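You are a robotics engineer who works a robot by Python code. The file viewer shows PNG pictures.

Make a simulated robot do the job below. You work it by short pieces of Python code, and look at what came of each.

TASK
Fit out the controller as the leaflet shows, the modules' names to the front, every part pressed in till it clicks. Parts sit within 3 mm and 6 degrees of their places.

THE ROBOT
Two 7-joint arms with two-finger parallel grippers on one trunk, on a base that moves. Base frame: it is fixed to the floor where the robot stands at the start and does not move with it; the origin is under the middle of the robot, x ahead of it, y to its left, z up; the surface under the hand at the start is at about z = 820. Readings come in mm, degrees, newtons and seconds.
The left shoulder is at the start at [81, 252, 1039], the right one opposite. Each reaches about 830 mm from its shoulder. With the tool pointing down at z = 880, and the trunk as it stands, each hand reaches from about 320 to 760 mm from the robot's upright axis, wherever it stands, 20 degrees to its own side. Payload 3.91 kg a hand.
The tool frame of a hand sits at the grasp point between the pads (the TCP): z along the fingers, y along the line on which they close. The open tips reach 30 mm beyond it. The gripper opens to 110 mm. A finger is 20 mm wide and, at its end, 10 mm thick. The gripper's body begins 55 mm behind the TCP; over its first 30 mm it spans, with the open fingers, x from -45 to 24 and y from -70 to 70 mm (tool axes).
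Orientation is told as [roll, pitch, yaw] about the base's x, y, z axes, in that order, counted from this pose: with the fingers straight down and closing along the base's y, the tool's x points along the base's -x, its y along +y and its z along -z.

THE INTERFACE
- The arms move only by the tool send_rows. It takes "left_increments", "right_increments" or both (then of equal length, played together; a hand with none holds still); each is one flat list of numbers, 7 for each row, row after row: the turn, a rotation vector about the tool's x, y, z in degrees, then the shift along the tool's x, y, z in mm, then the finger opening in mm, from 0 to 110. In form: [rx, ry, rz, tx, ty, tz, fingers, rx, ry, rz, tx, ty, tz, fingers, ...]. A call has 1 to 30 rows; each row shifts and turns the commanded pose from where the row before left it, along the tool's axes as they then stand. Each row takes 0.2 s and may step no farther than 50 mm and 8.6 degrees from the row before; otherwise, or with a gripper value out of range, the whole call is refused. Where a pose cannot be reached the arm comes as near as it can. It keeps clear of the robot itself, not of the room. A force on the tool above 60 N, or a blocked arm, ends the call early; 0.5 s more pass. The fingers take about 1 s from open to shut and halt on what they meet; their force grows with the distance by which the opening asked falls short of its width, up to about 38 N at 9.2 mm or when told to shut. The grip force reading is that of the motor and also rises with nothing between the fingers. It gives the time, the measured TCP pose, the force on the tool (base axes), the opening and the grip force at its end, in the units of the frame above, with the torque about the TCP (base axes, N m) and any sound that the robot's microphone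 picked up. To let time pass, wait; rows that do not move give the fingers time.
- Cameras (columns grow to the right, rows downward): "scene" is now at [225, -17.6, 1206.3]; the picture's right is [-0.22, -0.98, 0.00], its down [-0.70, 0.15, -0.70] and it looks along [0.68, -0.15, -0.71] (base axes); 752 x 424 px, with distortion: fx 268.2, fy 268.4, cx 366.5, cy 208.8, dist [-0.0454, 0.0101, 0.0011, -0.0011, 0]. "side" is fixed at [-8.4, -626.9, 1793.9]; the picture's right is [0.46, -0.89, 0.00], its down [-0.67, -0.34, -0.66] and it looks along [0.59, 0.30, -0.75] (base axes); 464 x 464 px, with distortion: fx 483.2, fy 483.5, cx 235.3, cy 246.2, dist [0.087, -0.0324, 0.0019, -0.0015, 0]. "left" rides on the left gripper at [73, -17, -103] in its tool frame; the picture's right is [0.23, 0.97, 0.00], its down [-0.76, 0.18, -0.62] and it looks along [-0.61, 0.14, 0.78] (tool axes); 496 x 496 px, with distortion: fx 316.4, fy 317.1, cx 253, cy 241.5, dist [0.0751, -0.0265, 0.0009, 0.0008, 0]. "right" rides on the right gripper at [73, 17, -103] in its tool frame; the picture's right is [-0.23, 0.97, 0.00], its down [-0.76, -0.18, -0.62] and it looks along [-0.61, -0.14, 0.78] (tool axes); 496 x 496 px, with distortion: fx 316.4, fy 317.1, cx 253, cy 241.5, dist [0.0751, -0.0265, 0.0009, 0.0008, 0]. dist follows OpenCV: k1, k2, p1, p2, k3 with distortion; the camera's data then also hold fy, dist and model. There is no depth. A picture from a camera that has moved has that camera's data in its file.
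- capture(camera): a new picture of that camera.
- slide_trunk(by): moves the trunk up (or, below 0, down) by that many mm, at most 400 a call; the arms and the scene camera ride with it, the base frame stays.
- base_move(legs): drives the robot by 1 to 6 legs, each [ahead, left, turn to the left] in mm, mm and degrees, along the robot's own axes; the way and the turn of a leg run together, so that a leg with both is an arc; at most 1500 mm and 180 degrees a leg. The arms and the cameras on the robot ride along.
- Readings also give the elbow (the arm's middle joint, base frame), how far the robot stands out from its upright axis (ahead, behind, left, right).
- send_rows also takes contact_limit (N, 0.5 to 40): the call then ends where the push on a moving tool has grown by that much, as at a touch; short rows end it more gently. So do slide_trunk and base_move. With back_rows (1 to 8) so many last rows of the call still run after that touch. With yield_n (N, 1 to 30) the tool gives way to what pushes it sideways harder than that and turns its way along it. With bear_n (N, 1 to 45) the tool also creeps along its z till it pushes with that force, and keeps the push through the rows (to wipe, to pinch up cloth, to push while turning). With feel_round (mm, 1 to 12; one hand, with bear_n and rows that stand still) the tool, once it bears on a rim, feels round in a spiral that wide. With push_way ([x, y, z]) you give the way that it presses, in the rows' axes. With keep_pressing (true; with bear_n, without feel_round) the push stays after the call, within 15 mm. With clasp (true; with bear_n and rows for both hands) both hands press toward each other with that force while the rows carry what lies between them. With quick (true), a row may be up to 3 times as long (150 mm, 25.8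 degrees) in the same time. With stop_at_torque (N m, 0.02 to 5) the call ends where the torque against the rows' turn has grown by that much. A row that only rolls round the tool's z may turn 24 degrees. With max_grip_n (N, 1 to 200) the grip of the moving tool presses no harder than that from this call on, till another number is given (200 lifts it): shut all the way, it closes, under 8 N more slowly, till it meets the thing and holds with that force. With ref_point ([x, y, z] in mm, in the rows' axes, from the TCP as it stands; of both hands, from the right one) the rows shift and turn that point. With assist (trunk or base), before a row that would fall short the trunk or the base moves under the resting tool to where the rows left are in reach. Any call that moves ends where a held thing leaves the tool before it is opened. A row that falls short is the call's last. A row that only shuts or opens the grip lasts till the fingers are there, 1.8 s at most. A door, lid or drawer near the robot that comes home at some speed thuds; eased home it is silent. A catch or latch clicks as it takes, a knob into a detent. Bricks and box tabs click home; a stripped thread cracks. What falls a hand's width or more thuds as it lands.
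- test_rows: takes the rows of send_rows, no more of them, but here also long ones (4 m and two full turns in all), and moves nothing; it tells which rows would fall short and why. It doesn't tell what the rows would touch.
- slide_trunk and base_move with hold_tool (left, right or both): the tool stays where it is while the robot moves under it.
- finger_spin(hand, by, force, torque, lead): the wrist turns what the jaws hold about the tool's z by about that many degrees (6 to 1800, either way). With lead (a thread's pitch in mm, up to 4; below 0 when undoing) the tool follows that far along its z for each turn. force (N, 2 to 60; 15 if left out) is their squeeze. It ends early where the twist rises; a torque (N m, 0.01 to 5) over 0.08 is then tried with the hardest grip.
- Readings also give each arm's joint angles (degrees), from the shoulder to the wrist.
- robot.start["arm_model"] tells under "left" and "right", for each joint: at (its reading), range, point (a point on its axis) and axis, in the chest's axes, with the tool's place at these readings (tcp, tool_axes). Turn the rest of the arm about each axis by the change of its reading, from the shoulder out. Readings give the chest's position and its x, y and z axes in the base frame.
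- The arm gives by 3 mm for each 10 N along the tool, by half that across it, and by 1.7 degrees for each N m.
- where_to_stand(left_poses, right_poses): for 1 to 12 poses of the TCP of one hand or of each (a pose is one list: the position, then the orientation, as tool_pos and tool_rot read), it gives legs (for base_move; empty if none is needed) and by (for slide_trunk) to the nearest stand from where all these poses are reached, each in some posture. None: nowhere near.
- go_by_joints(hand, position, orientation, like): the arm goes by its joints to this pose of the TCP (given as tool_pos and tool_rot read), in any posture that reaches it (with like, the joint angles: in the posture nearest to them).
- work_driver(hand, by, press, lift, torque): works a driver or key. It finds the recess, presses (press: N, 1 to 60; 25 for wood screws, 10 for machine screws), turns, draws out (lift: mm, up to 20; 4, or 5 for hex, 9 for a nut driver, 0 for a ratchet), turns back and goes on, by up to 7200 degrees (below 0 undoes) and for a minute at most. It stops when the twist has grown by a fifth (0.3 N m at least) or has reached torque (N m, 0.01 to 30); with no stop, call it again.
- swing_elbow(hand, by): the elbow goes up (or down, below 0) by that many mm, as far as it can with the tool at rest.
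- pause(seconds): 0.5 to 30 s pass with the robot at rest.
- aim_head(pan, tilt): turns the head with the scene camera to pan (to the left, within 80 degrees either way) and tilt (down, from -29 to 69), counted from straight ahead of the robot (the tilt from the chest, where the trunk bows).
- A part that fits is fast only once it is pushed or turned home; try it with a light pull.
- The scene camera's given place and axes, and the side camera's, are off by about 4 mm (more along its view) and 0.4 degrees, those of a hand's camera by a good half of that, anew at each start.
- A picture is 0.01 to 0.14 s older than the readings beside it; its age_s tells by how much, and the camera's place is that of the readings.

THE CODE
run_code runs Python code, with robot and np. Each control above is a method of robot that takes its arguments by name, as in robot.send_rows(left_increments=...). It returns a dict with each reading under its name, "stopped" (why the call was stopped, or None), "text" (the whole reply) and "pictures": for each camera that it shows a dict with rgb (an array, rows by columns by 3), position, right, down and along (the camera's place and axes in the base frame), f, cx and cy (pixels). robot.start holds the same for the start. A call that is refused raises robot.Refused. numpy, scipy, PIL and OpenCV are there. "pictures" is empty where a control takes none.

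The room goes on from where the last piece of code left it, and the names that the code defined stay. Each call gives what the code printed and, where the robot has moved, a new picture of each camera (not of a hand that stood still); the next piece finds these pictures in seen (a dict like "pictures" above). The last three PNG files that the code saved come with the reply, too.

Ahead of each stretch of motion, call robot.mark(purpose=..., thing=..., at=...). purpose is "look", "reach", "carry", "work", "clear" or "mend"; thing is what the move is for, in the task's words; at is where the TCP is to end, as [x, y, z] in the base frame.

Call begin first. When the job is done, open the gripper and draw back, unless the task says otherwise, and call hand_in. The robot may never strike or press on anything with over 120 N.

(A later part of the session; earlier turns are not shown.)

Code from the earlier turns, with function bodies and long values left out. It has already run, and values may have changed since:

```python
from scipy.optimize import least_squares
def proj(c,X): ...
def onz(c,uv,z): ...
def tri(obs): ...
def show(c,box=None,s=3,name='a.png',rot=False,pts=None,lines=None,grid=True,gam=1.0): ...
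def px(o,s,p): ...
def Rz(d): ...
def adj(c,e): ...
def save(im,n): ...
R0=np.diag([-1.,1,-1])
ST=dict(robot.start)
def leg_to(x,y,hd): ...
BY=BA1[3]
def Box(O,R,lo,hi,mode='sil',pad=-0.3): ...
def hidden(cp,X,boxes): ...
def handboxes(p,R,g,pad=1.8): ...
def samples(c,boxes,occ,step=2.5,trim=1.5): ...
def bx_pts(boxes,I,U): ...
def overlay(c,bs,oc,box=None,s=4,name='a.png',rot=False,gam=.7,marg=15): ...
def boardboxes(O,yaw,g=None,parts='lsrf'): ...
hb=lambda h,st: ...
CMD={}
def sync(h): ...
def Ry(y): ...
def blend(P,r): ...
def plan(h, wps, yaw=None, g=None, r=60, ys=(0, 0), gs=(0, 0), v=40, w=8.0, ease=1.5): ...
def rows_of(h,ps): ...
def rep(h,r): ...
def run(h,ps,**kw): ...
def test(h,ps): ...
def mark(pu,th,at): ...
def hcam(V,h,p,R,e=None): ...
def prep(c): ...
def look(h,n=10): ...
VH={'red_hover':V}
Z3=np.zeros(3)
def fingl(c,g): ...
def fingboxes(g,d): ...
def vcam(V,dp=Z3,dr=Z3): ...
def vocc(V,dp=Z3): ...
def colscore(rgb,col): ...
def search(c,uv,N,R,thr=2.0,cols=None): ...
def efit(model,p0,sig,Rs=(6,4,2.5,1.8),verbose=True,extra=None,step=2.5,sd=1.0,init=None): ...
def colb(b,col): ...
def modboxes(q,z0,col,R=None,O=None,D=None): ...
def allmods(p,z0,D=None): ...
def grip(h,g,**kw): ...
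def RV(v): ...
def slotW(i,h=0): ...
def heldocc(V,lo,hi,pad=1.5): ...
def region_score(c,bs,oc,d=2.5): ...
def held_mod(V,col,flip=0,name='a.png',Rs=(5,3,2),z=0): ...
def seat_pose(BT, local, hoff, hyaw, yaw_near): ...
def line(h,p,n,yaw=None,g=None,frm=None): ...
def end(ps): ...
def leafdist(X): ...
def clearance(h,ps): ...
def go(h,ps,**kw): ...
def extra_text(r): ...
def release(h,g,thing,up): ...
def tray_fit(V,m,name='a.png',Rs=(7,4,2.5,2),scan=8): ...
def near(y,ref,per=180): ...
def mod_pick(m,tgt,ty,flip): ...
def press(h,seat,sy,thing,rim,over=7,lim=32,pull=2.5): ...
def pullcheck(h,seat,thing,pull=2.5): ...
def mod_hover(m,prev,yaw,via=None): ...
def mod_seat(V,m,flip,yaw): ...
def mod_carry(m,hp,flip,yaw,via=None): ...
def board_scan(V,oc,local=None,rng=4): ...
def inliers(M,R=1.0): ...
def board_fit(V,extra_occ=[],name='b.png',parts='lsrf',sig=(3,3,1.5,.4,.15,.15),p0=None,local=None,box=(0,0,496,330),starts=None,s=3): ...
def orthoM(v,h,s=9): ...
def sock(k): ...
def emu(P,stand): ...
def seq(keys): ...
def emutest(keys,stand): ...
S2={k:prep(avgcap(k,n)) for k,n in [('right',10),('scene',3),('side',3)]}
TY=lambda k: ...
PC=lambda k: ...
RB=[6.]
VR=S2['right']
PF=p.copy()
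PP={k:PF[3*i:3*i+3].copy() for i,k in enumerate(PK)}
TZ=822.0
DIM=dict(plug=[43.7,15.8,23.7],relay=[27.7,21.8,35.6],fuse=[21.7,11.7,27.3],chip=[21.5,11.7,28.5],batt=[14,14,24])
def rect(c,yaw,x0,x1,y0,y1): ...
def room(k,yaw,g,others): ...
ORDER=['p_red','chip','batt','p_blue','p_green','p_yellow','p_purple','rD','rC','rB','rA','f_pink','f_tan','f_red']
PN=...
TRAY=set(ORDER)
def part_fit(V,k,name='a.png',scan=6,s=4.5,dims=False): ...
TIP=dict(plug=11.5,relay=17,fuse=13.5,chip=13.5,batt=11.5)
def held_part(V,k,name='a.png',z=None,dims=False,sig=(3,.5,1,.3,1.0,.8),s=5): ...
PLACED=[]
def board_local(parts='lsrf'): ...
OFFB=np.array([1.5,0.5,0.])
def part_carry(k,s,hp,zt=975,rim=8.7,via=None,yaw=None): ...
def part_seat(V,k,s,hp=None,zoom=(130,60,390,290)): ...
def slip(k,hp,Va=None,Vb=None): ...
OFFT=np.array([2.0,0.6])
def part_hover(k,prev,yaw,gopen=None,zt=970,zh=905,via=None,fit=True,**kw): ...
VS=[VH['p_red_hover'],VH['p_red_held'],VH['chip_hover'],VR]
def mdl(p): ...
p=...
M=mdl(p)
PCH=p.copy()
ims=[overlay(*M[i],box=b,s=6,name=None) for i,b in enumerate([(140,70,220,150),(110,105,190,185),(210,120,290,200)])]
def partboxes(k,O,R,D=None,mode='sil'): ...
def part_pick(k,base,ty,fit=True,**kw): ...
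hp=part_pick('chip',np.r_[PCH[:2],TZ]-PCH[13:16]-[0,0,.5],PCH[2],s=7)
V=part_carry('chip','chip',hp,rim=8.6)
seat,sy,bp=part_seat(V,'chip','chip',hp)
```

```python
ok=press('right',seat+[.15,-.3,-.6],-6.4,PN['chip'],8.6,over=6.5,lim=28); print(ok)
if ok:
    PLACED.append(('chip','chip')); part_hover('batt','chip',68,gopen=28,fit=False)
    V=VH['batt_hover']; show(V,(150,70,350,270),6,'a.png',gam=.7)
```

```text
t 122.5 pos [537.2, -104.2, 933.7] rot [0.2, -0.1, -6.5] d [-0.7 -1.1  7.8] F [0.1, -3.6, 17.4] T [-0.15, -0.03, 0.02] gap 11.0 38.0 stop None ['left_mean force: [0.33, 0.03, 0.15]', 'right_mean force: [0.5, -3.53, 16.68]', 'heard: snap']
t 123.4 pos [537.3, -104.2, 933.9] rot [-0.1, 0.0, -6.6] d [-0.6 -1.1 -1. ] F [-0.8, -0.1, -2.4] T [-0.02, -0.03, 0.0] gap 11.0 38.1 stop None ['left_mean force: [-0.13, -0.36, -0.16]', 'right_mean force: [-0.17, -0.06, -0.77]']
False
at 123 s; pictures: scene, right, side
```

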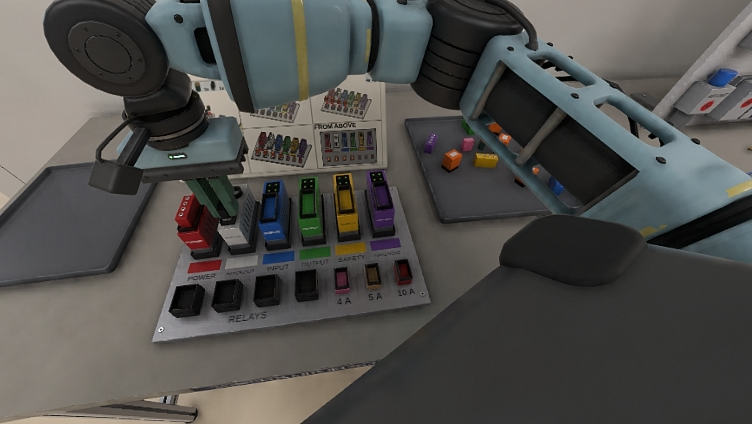

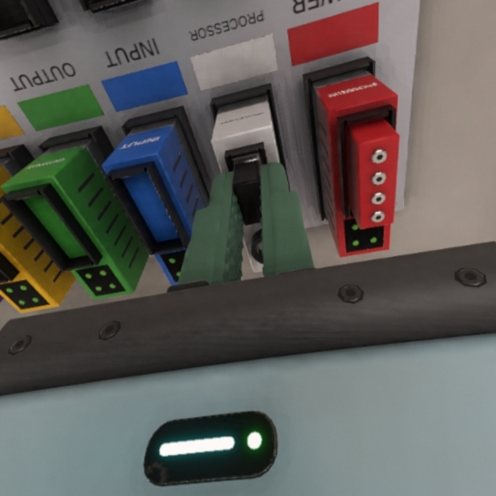

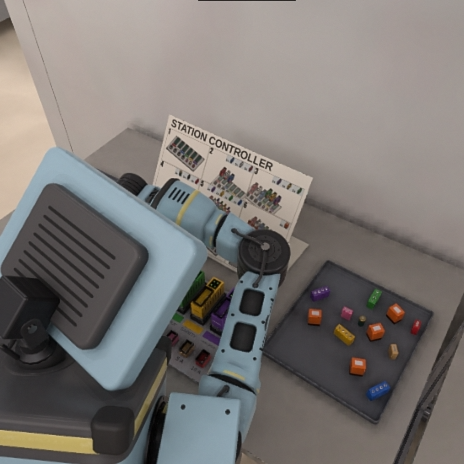

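```python
def press(h,seat,sy,thing,rim,over=6.5,lim=28):
    mark('work',thing+': press home',seat)
    d=CMD[h]['p']-seat; n=max(1,int(np.ceil(np.linalg.norm(d-[0,0,rim+4])/4.5)))
    ps=line(h,seat+[0,0,rim+4],n,yaw=sy); ps+=line(h,seat+[0,0,-over],int(np.ceil((rim+4+over)/4.6)),frm=end(ps)); ps+=[ps[-1]]*2
    r=run(h,ps,contact_limit=lim)
    if r['stopped'] or 'snap' not in r['text']: print('NOT HOME'); return False
    return pullcheck(h,seat,thing,-over+r[h+'_mean force'][2]/2.0+2.2)
def pullcheck(h,seat,thing,pull=2.5):
    mark('work',thing+': light pull',seat)
    ps=line(h,seat+[0,0,pull],2); ps+=[ps[-1]]*2; r=run(h,ps)
    return r[h+'_mean force'][2]<-2.0
ok=pullcheck('right',CMD['right']['p'].copy(),PN['chip'],1.6); print(ok)
if ok:
    PLACED.append(('chip','chip')); part_hover('batt','chip',68,gopen=28,fit=False)
    V=VH['batt_hover']; show(V,(150,70,350,270),6,'a.png',gam=.7)
```

```text
t 124.3 pos [537.5, -104.0, 934.2] rot [-0.2, 0.1, -6.6] d [-0.4 -0.9 -2.3] F [-1.6, -2.0, -5.4] T [-0.05, 0.04, 0.01] gap 11.0 38.4 stop None ['left_mean force: [-0.37, 0.12, 0.35]', 'right_mean force: [-0.87, -0.94, -5.19]']
True
t 125.3 pos [538.0, -103.8, 935.3] rot [-0.2, 0.1, -6.6] d [ 0.1 -0.7 -1.2] F [0.7, -0.7, -0.3] T [0.02, 0.01, -0.02] gap 23.1 0.1 stop None ['left_mean force: [-0.15, 0.17, -0.5]', 'right_mean force: [0.16, -0.46, -0.38]']
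17 rows; leaflet clearance 32 ; every row is in reach
t 129.3 pos [668.7, -608.8, 903.9] rot [0.0, -0.1, 68.0] d [-0.4  0.7 -1.1] F [-1.0, 0.3, 0.2] T [0.01, 0.0, 0.01] gap 28.5 0.1 stop None []
[122.5, 80.8, -79.9, 92.8, 90.4, -99.1, -35.4]
at 129 s; pictures: scene, right, side, a.png
```

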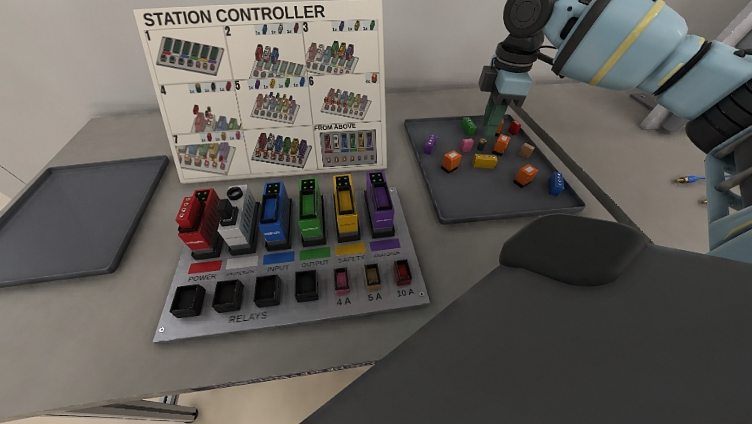

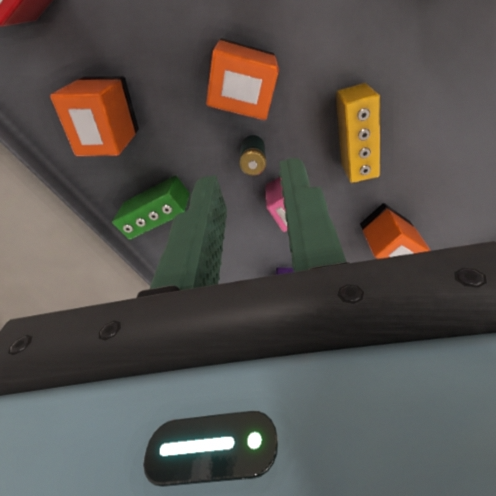

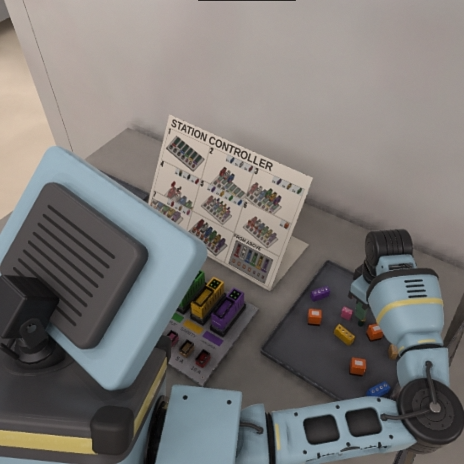

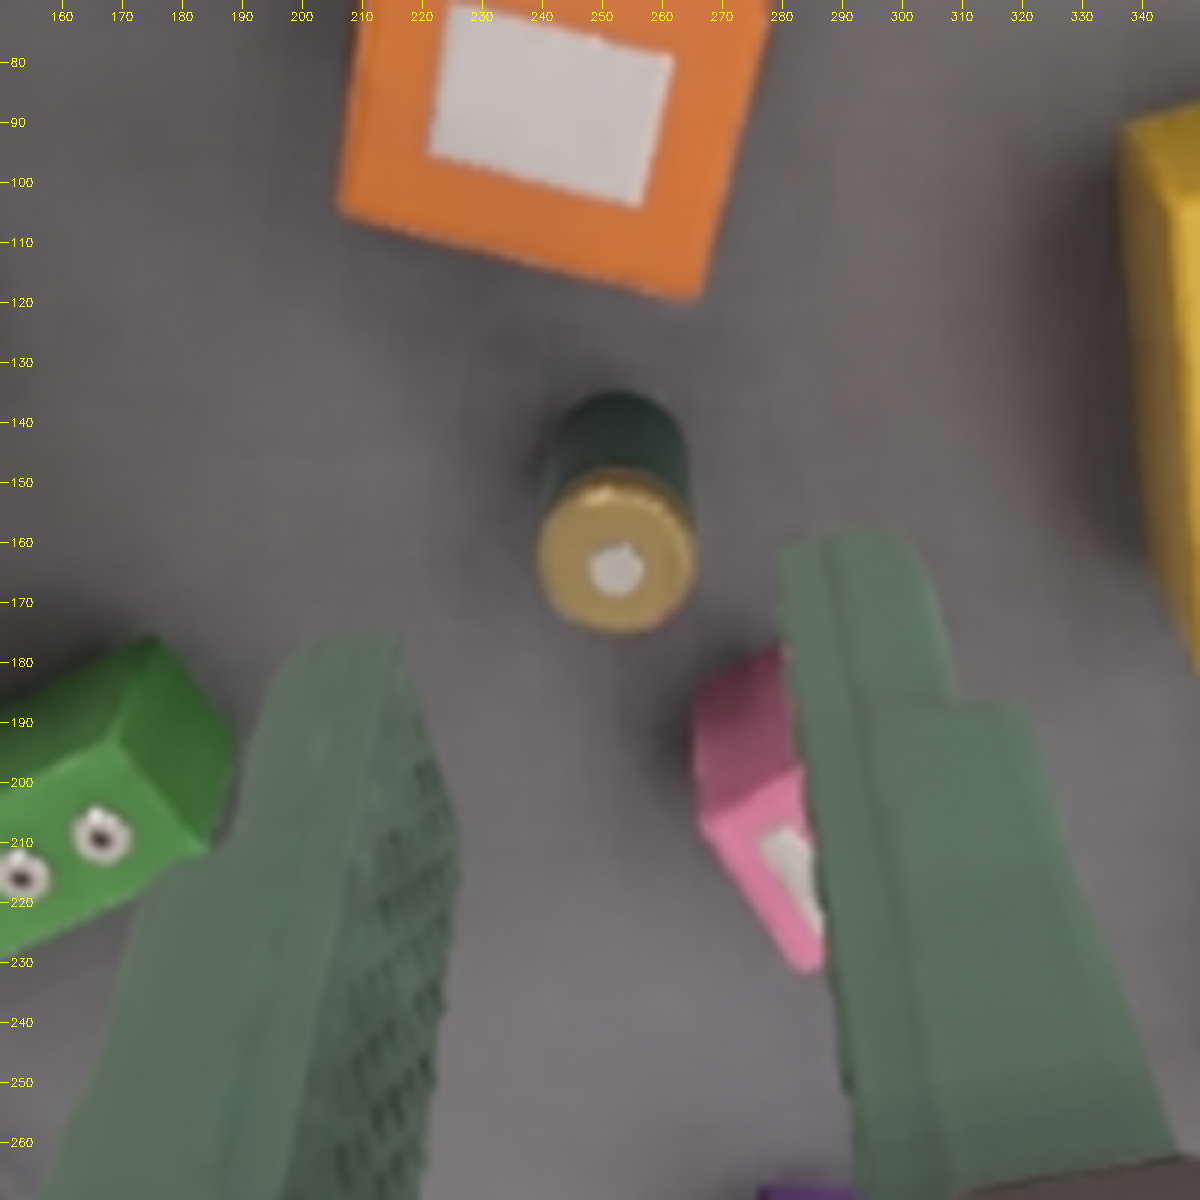

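```python
def view_offset(V,keys,d0=(-2,0,-1)):
    f=lambda d:[(vcam(V,d),sum([partboxes(o,np.r_[PP[o][:2],TZ],Rz(PP[o][2])) for o in keys],[]),vocc(V,d))]
    d=efit(f,d0,[2,2,1.5],Rs=(6,4,2.5,1.5)); print('view offset',d,efit.sd); return d
def circ(O,r,a0=0,a1=360,n=40):
    a=np.radians(np.linspace(a0,a1,n)); return np.array(O)+np.c_[r*np.cos(a),r*np.sin(a),0*a]
def batt_fit(c,p0,sig,ax,oc,name='a.png',arcs=((-110,110),(115,245))):
    # p: x,y,z0,H,r ; ax: direction away from the camera (deg)
    def pts(p): return np.r_[circ([p[0],p[1],p[2]+p[3]],p[4],ax+arcs[0][0],ax+arcs[0][1],40),circ(p[:3],p[4],ax+arcs[1][0],ax+arcs[1][1],24)]
    p=np.array(p0,float); p0=p.copy()
    for R in(5,3,2,1.5):
        X=pts(p); uv=proj(c,X); N=uv-np.r_[np.repeat(proj(c,[p[0],p[1],p[2]+p[3]]),40,0),np.repeat(proj(c,p[:3]),24,0)]; N/=np.linalg.norm(N,axis=1,keepdims=True)
        m,ok,w=search(c,uv,N,R,cols=['tan']*40+['black']*24); ok&=~hidden(c['position'],X,oc)
        s=least_squares(lambda q:np.r_[(((proj(c,pts(q))-m)*N).sum(1)*w)[ok],(q-p0)/sig],p,loss='soft_l1',f_scale=.5); p=s.x
    print('battery',p,ok.sum(),np.sqrt(np.diag(np.linalg.inv(s.jac.T@s.jac))))
    uv=proj(c,pts(p)); show(c,(uv[:,0].min()-30,uv[:,1].min()-30,uv[:,0].max()+30,uv[:,1].max()+30),8,name,gam=.7,lines=[uv[:40],uv[40:]]); return p
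d=view_offset(V,[k for k in TRAY if k!='batt'])
pb=batt_fit(vcam(V),np.r_[PP['batt'][:2]-d[:2],TZ-d[2],23,7],np.array([3,3,.3,3,.4]),68,vocc(V))
```

```text
n 414 of 438 rms 0.36
view offset [-2.54 -2.02 -0.47] [0.05 0.05 0.12]
battery [ 669.48 -607.85  822.47   23.66    6.94] 63 [0.19 0.22 0.3  0.87 0.15]
at 129 s; pictures: a.png
```

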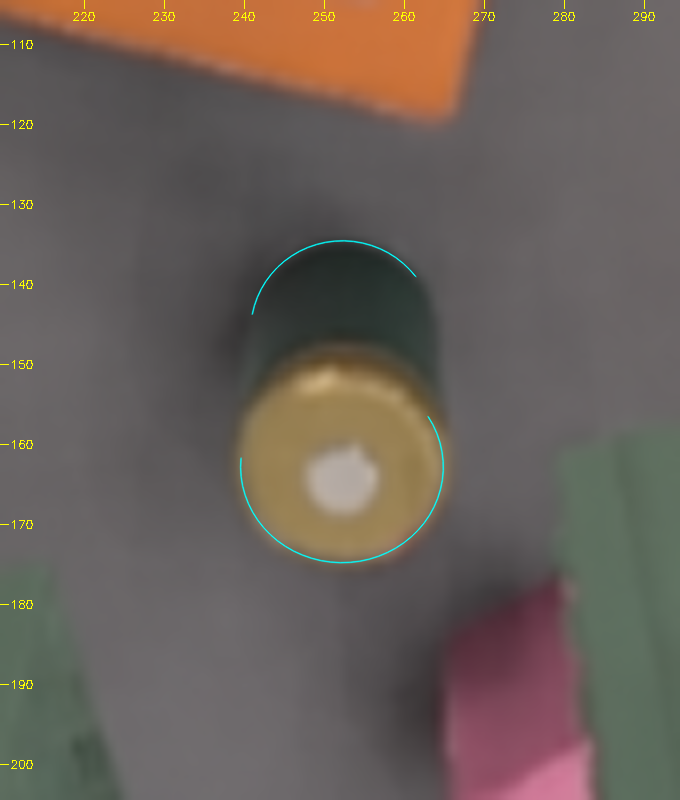

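```python
DIM['batt']=[14,14,23.8]
part_pick('batt',pb[:3].copy(),68,fit=False); V=VH['batt_held']
hb_=batt_fit(hcam(V,'right',Z3,R0),[0,0,-41.5,23.7,7],np.array([3,.5,.8,.3,.2]),0,handboxes(Z3,R0,V['gap']+1.5,.5))
hp=np.r_[hb_[:3],0,0,0]
V=part_carry('batt','batt',hp,zt=978,rim=8,via=[[560,-400,978]]); slip('batt',hp)
hb2=batt_fit(hcam(V,'right',Z3,R0),hb_,np.array([3,.5,.5,.3,.2]),0,handboxes(Z3,R0,V['gap']+1.5,.5),name='c.png')
seat,sy,bp=part_seat(V,'batt','batt',hp)
```

```text
t 130.9 pos [669.4, -608.0, 863.9] rot [0.1, -0.1, 67.9] d [-0.1 -0.1 -0.1] F [0.6, -0.1, 0.2] T [-0.02, 0.03, 0.01] gap 13.2 37.8 stop None []
battery [ -0.41   0.61 -41.69  23.68   6.77] 41 [0.55 0.21 0.91 0.3  0.18]
18 rows; leaflet clearance 73 ; every row is in reach
t 134.9 pos [586.3, -109.5, 946.4] rot [-0.2, 0.0, -6.4] d [ 1.4 -0.2 -0.8] F [0.7, 0.5, -1.2] T [0.01, -0.05, -0.01] gap 13.2 38.5 stop None []
[133.0, 14.2, -86.7, 78.0, 97.7, -97.6, 91.4]
slip px (np.float64(0.5), np.float64(0.5)) corr 0.70
battery [ -0.81  -0.21 -41.72  23.61   6.69] 43 [0.3  0.18 0.5  0.33 0.13]
[(743, [-0.1, -0.0, 2.0]), (743, [-0.1, -0.0, 2.0]), (743, [-0.1, -0.0, 2.0]), (743, [-0.1, -0.0, 2.0]), (742, [-0.1, -0.0, 2.0])]
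n 1259 of 1415 rms 0.45
board offset [-0.25  0.02  2.28 -0.12 -0.01 -0.2 ] sd [0.06 0.05 0.09 0.03 0.05 0.05]
seat [ 582.9  -110.33  931.47] -6.420074725832859 from [ 584.93 -109.26  947.19]
at 135 s; pictures: scene, right, side, a.png, c.png, b.png
```

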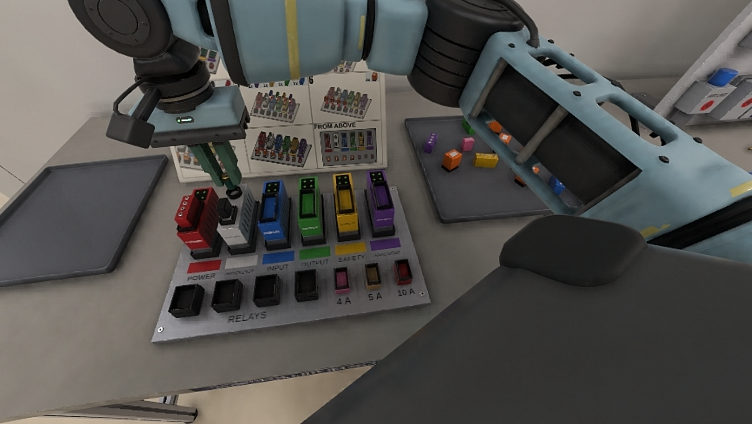

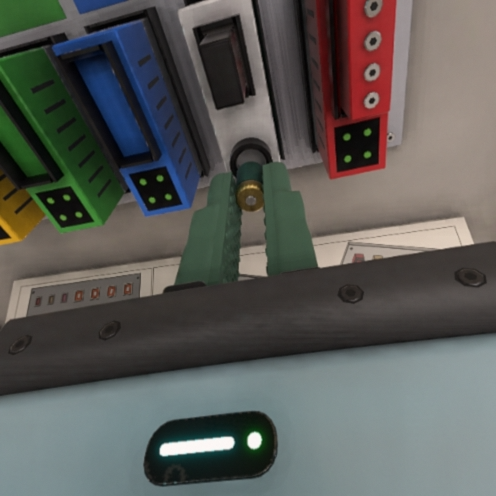

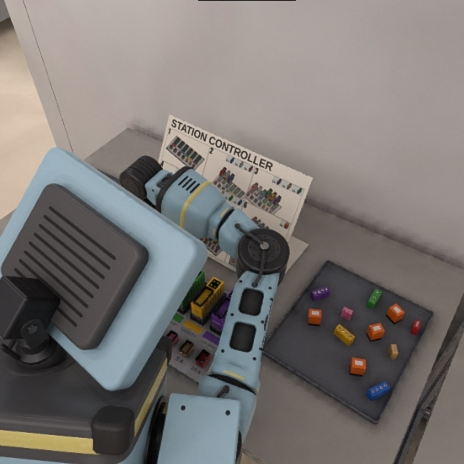

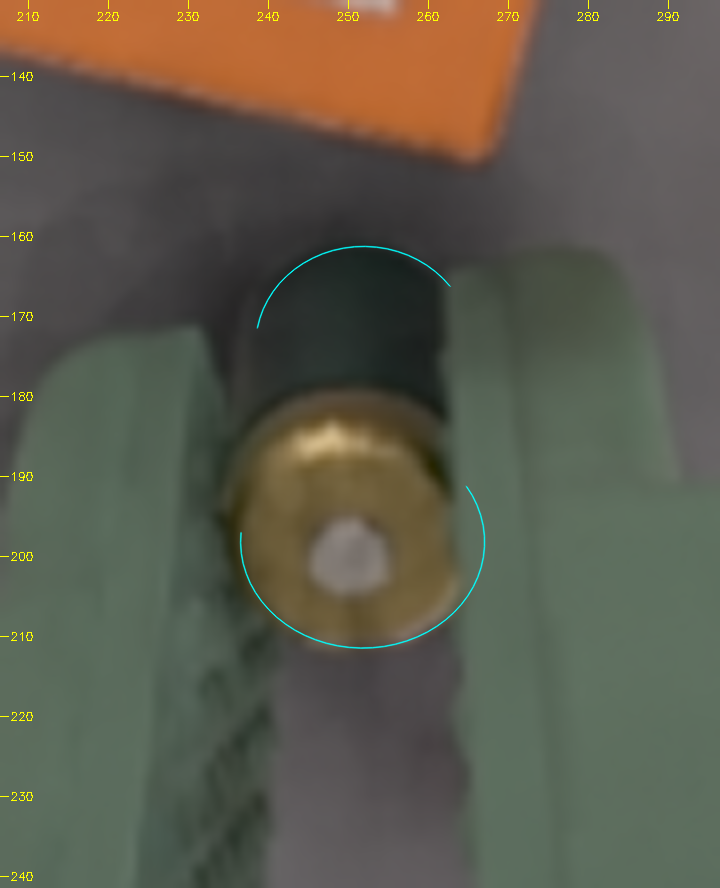

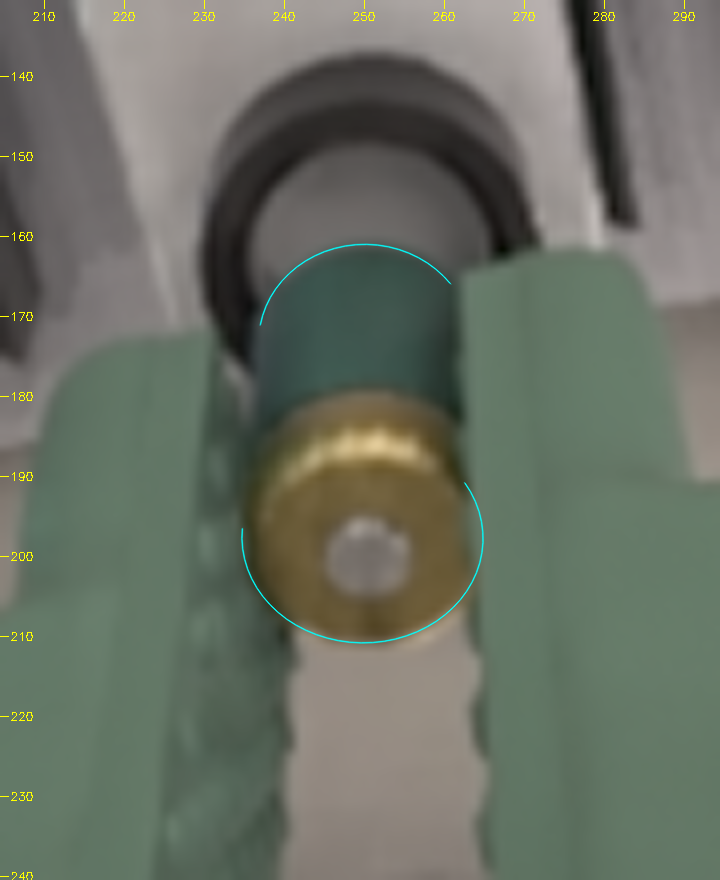

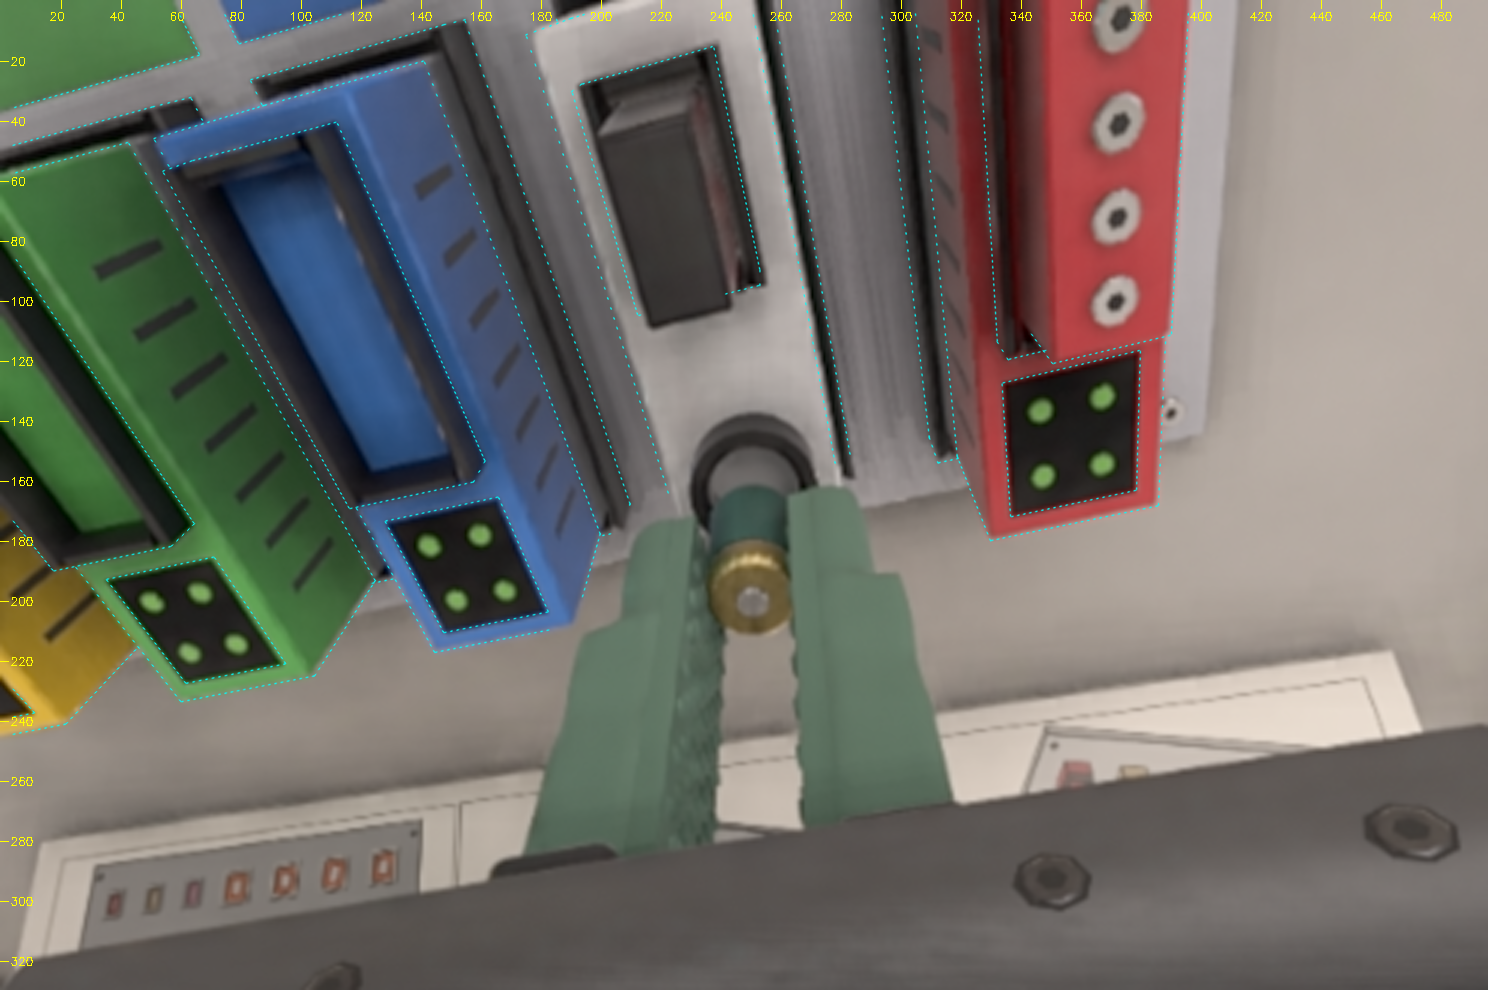

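```python
hp=np.array([-.6,0,-41.7,0,0,0])
bp,(O,R)=board_fit(V,heldocc(V,hp[:3]+[-7,-7,0],hp[:3]+[7,7,24]),p0=np.r_[OFFB,0,0,0],starts=[(-1.5,-.5,2)],name=None)
c=vcam(V); S=O+R@sock('batt')
show(c,(205,120,295,210),9,'a.png',gam=.7,lines=[proj(c,circ(S,10.7,115,245)),proj(c,circ(S+[0,0,8],10.7,60,290))])
seat,sy=seat_pose((O,R),sock('batt'),hp[:3],0,BY); print(seat,sy)
print(onz(c,px((210-5,131-5),8,(0,0))*0+[250.6,137.0],S[2])-S)
```

```text
[(742, [-0.1, -0.0, 2.0])]
n 1259 of 1415 rms 0.45
board offset [-0.25  0.02  2.28 -0.12 -0.01 -0.2 ] sd [0.06 0.05 0.09 0.03 0.05 0.05]
[ 583.16 -109.75  931.48] -6.420070220864448
[[-10.26   4.63   0.  ]]
at 135 s; pictures: a.png
```

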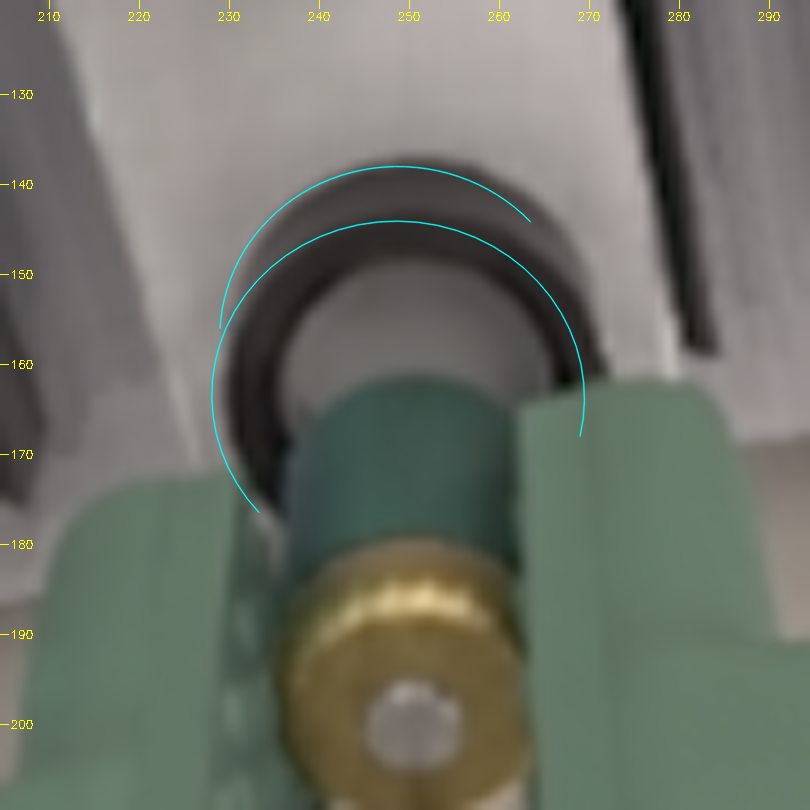

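```python
u0=proj(c,S+[0,0,8])[0]; dS=onz(c,u0+[1.9,-.8],S[2]+8)[0]-(S+[0,0,8]); print(dS)
ok=press('right',seat+dS*.9,sy,PN['batt'],8); print(ok)
VIA=[[555,-410,972]]
if ok:
    PLACED.append(('batt','batt')); base,ty=part_hover('p_blue','batt',PP['p_blue'][2])
```

```text
[-0.09  1.07  0.  ]
t 136.7 pos [584.0, -109.3, 931.7] rot [0.2, -0.3, -6.5] d [ 0.9 -0.5  6.7] F [3.4, -1.6, 15.3] T [-0.09, -0.09, 0.03] gap 13.2 37.5 stop None ['left_mean force: [0.08, 0.24, -0.44]', 'right_mean force: [2.48, -1.63, 15.39]', 'heard: snap']
t 137.7 pos [584.2, -109.1, 932.2] rot [-0.1, 0.0, -6.5] d [ 1.1 -0.3 -2.7] F [1.7, -1.4, -2.5] T [0.01, -0.07, -0.02] gap 13.2 37.9 stop None ['left_mean force: [0.29, 0.1, 0.32]', 'right_mean force: [2.13, -0.11, -2.47]']
True
t 138.4 pos [584.1, -108.5, 935.4] rot [-0.1, 0.0, -6.4] d [1.  0.3 0.5] F [-0.3, -0.9, 0.4] T [0.01, 0.0, 0.0] gap 25.3 0.1 stop None ['left_mean force: [0.2, 0.22, 0.08]', 'right_mean force: [0.51, -0.03, -0.89]']
18 rows; leaflet clearance 79 ; every row is in reach
t 142.4 pos [520.8, -688.5, 904.2] rot [0.2, 0.3, -37.2] d [ 0.8 -0.5 -0.8] F [0.0, -0.2, 0.0] T [-0.01, 0.01, 0.0] gap 30.1 0.0 stop None []
[126.6, 109.8, -82.1, 117.2, 94.3, -100.0, 65.3]
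n 112 of 115 rms 0.23
p_blue offset [ 3.09 -0.6   0.1   0.05 -0.    0.    0.  ] sd [0.2  0.24 0.6  0.3 ]
[ 521.11 -689.22  822.1 ] -37.300510408982014
at 142 s; pictures: scene, right, side, a.png
```

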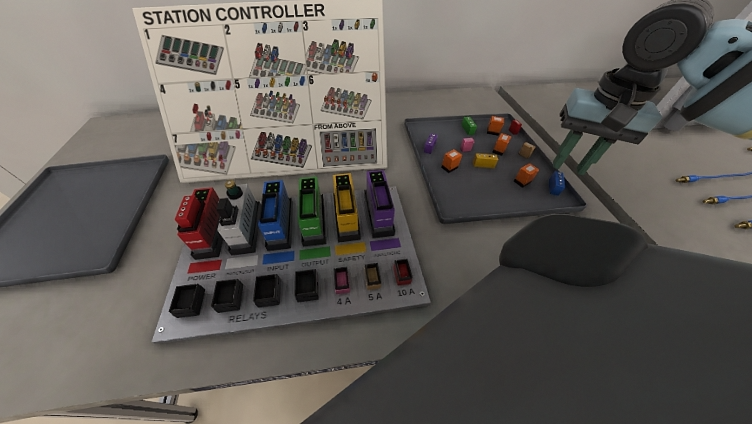

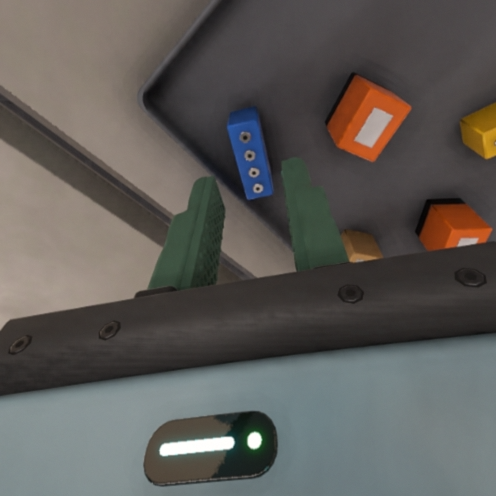

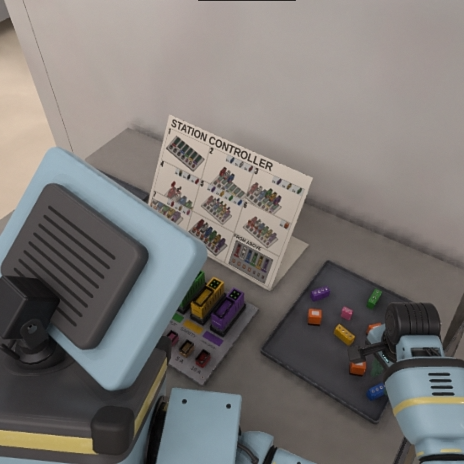

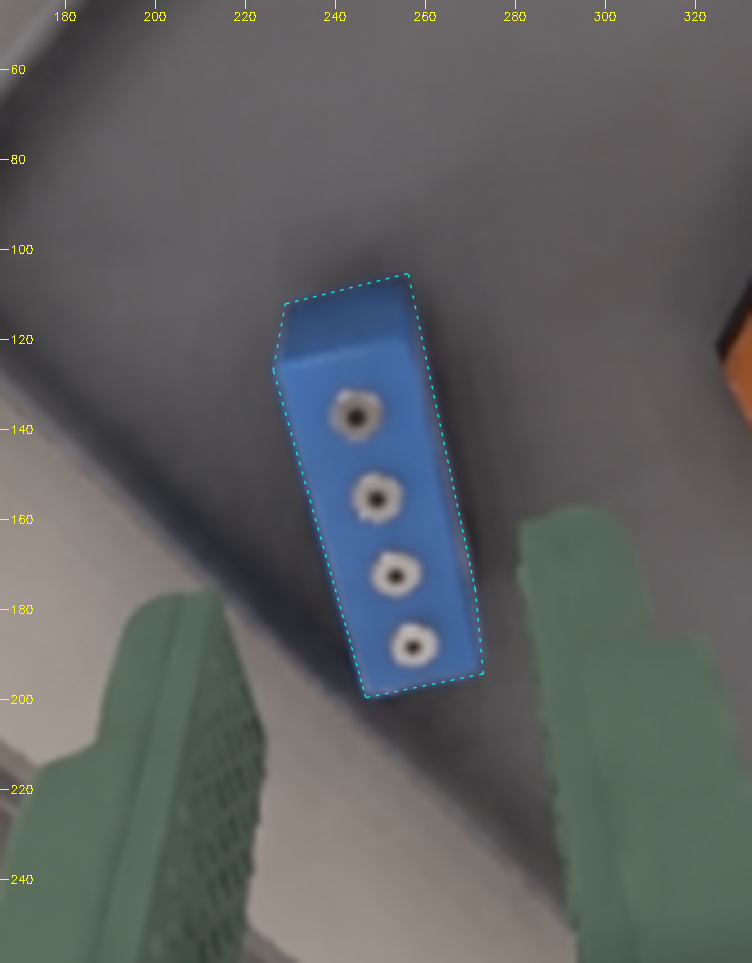

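```python
ims=[show(VH['p_red_hover'],(315,135,375,195),8,None,gam=.7),show(VH['p_red_held'],(340,185,400,245),8,None,gam=.7),show(VR,(300,35,360,95),8,None,gam=.7)]
save(np.hstack(ims),'a.png')
ims=[show(VH['p_blue_hover'],(120,65,180,125),8,None,gam=.7),show(S2['scene'],(565,185,605,225),12,None,gam=.7)]
save(np.hstack(ims),'b.png')
```

```text
at 142 s; pictures: a.png, b.png
```

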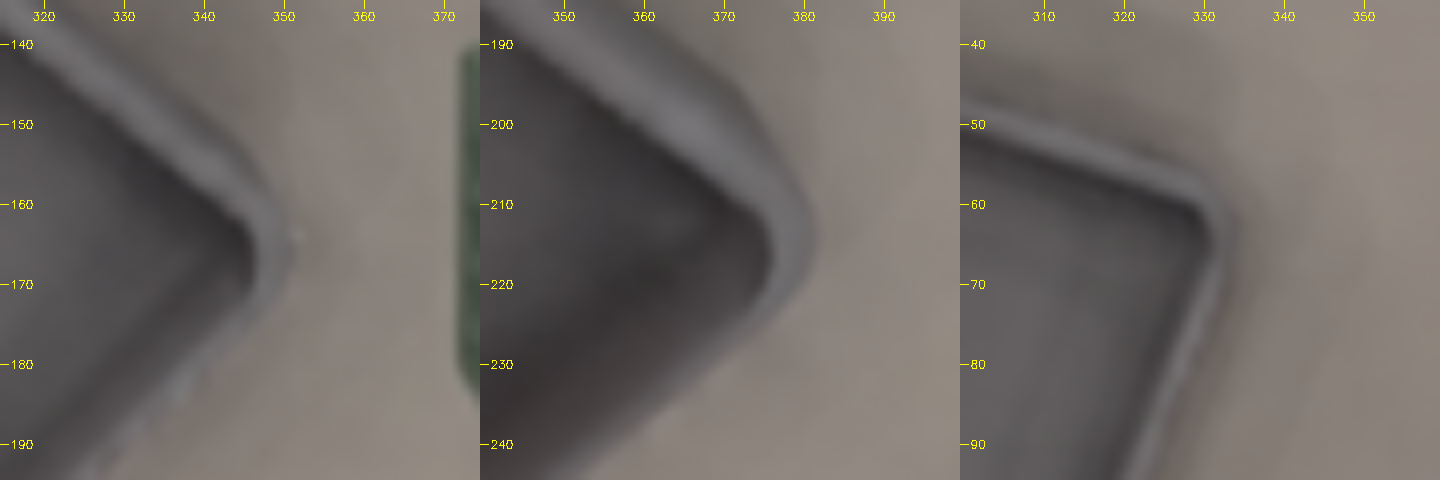

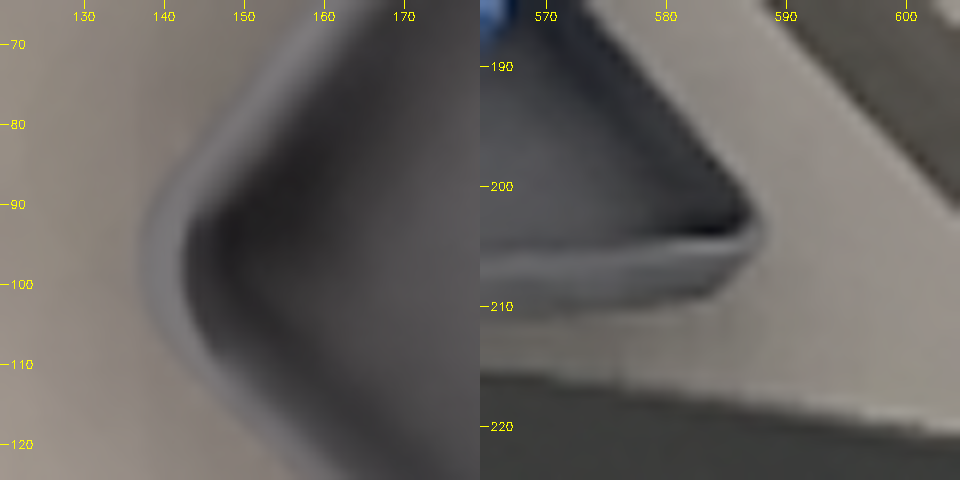

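```python
Xa,e=tri([(vcam(VH['p_red_hover'],PCH[7:10]),(348.3,166)),(vcam(VH['p_red_held'],PCH[10:13]),(378.5,215.5)),(vcam(VR,PCH[16:19]),(331.2,60.3))]); print(Xa,e)
db=view_offset(VH['p_blue_hover'],list(TRAY))
Xb_,e=tri([(vcam(VH['p_blue_hover'],db),(139.8,97.5)),(adj(S2['scene'],PF[56:62]),(587,204.3))]); print(Xb_,e)
c=vcam(VH['p_blue_hover']); Q=onz(c,[(160,130),(176,143),(228,186),(293,248)],Xa[2]-db[2]); print((Q-base)@Rz(ty))
```

```text
[ 494.99 -434.99  834.44] [array([-0.3, -0.7]), array([ 1.4, -0. ]), array([-0.3,  0.8])]
n 258 of 268 rms 0.35
view offset [-3.07  0.48 -0.65] [0.09 0.05 0.18]
[ 455.32 -702.73  831.42] [array([0.7, 0. ]), array([0.2, 0. ])]
[[-24.7  -45.14  12.99]
 [-16.12 -39.44  12.99]
 [ 16.13 -18.58  12.99]
 [ 74.31  12.94  12.99]]
at 142 s; pictures: none, as the robot has not moved
```

```python
k='p_blue'; tgt=base+Rz(ty)@[-3,0,0]+[0,0,30+12.7]; mark('reach',PN[k],tgt)
ps=plan('right',[tgt+[0,0,28],tgt],yaw=ty,g=24,r=6,ys=(0,25),gs=(0,30),v=18)
r=run('right',ps,contact_limit=6)
assert not r['stopped']
grip('right',3); TRAY.discard(k)
V=look('right'); VH[k+'_held']=V; hp=held_part(V,k,z=-42.7,sig=(3,.5,.7,.3,1,.5))
V=part_carry(k,k,hp); s=slip(k,hp)
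seat,sy,bp=part_seat(V,k,k,hp)
```

```text
t 144.5 pos [519.6, -686.8, 865.6] rot [0.1, 0.3, -37.4] d [0.9 0.6 0.8] F [0.5, 0.0, 0.5] T [-0.01, 0.03, 0.01] gap 24.1 0.2 stop None []
t 145.0 pos [519.7, -686.8, 865.6] rot [0.1, 0.2, -37.4] d [1.  0.6 0.8] F [0.4, -0.1, -0.2] T [-0.02, 0.0, -0.03] gap 14.7 38.2 stop None ['left_mean force: [-0.27, -0.21, -0.12]', 'right_mean force: [-0.19, 0.36, 0.07]']
n 63 of 65 rms 0.27
held bottom centre, rot [  3.86  -0.12 -43.44   0.02   0.18  -0.48  -0.    -0.    -0.  ] sd [0.28 0.12 0.46 0.27 0.88 0.29]
18 rows; leaflet clearance 107 ; every row is in reach
t 148.9 pos [538.1, -159.0, 949.3] rot [0.2, 0.1, -6.4] d [ 1.3  1.3 -0.3] F [-0.3, 0.5, 0.2] T [0.01, 0.01, 0.01] gap 14.7 37.9 stop None []
[131.5, 23.8, -82.9, 97.6, 98.8, -99.1, 101.8]
slip px (np.float64(0.0), np.float64(0.0)) corr 0.85
[(1331, [0.4, -1.5, 1.9]), (1331, [0.4, -1.5, 1.9]), (1331, [0.4, -1.5, 1.9]), (1331, [0.4, -1.5, 1.9]), (1331, [0.4, -1.5, 1.9])]
n 1781 of 1962 rms 0.36
board offset [ 0.42 -1.51  1.92 -0.1  -0.16 -0.44] sd [0.03 0.03 0.06 0.02 0.03 0.04]
seat [ 535.22 -162.03  932.89] -5.923869979137858 from [ 536.77 -160.29  949.64]
at 149 s; pictures: scene, right, side, a.png, b.png
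```

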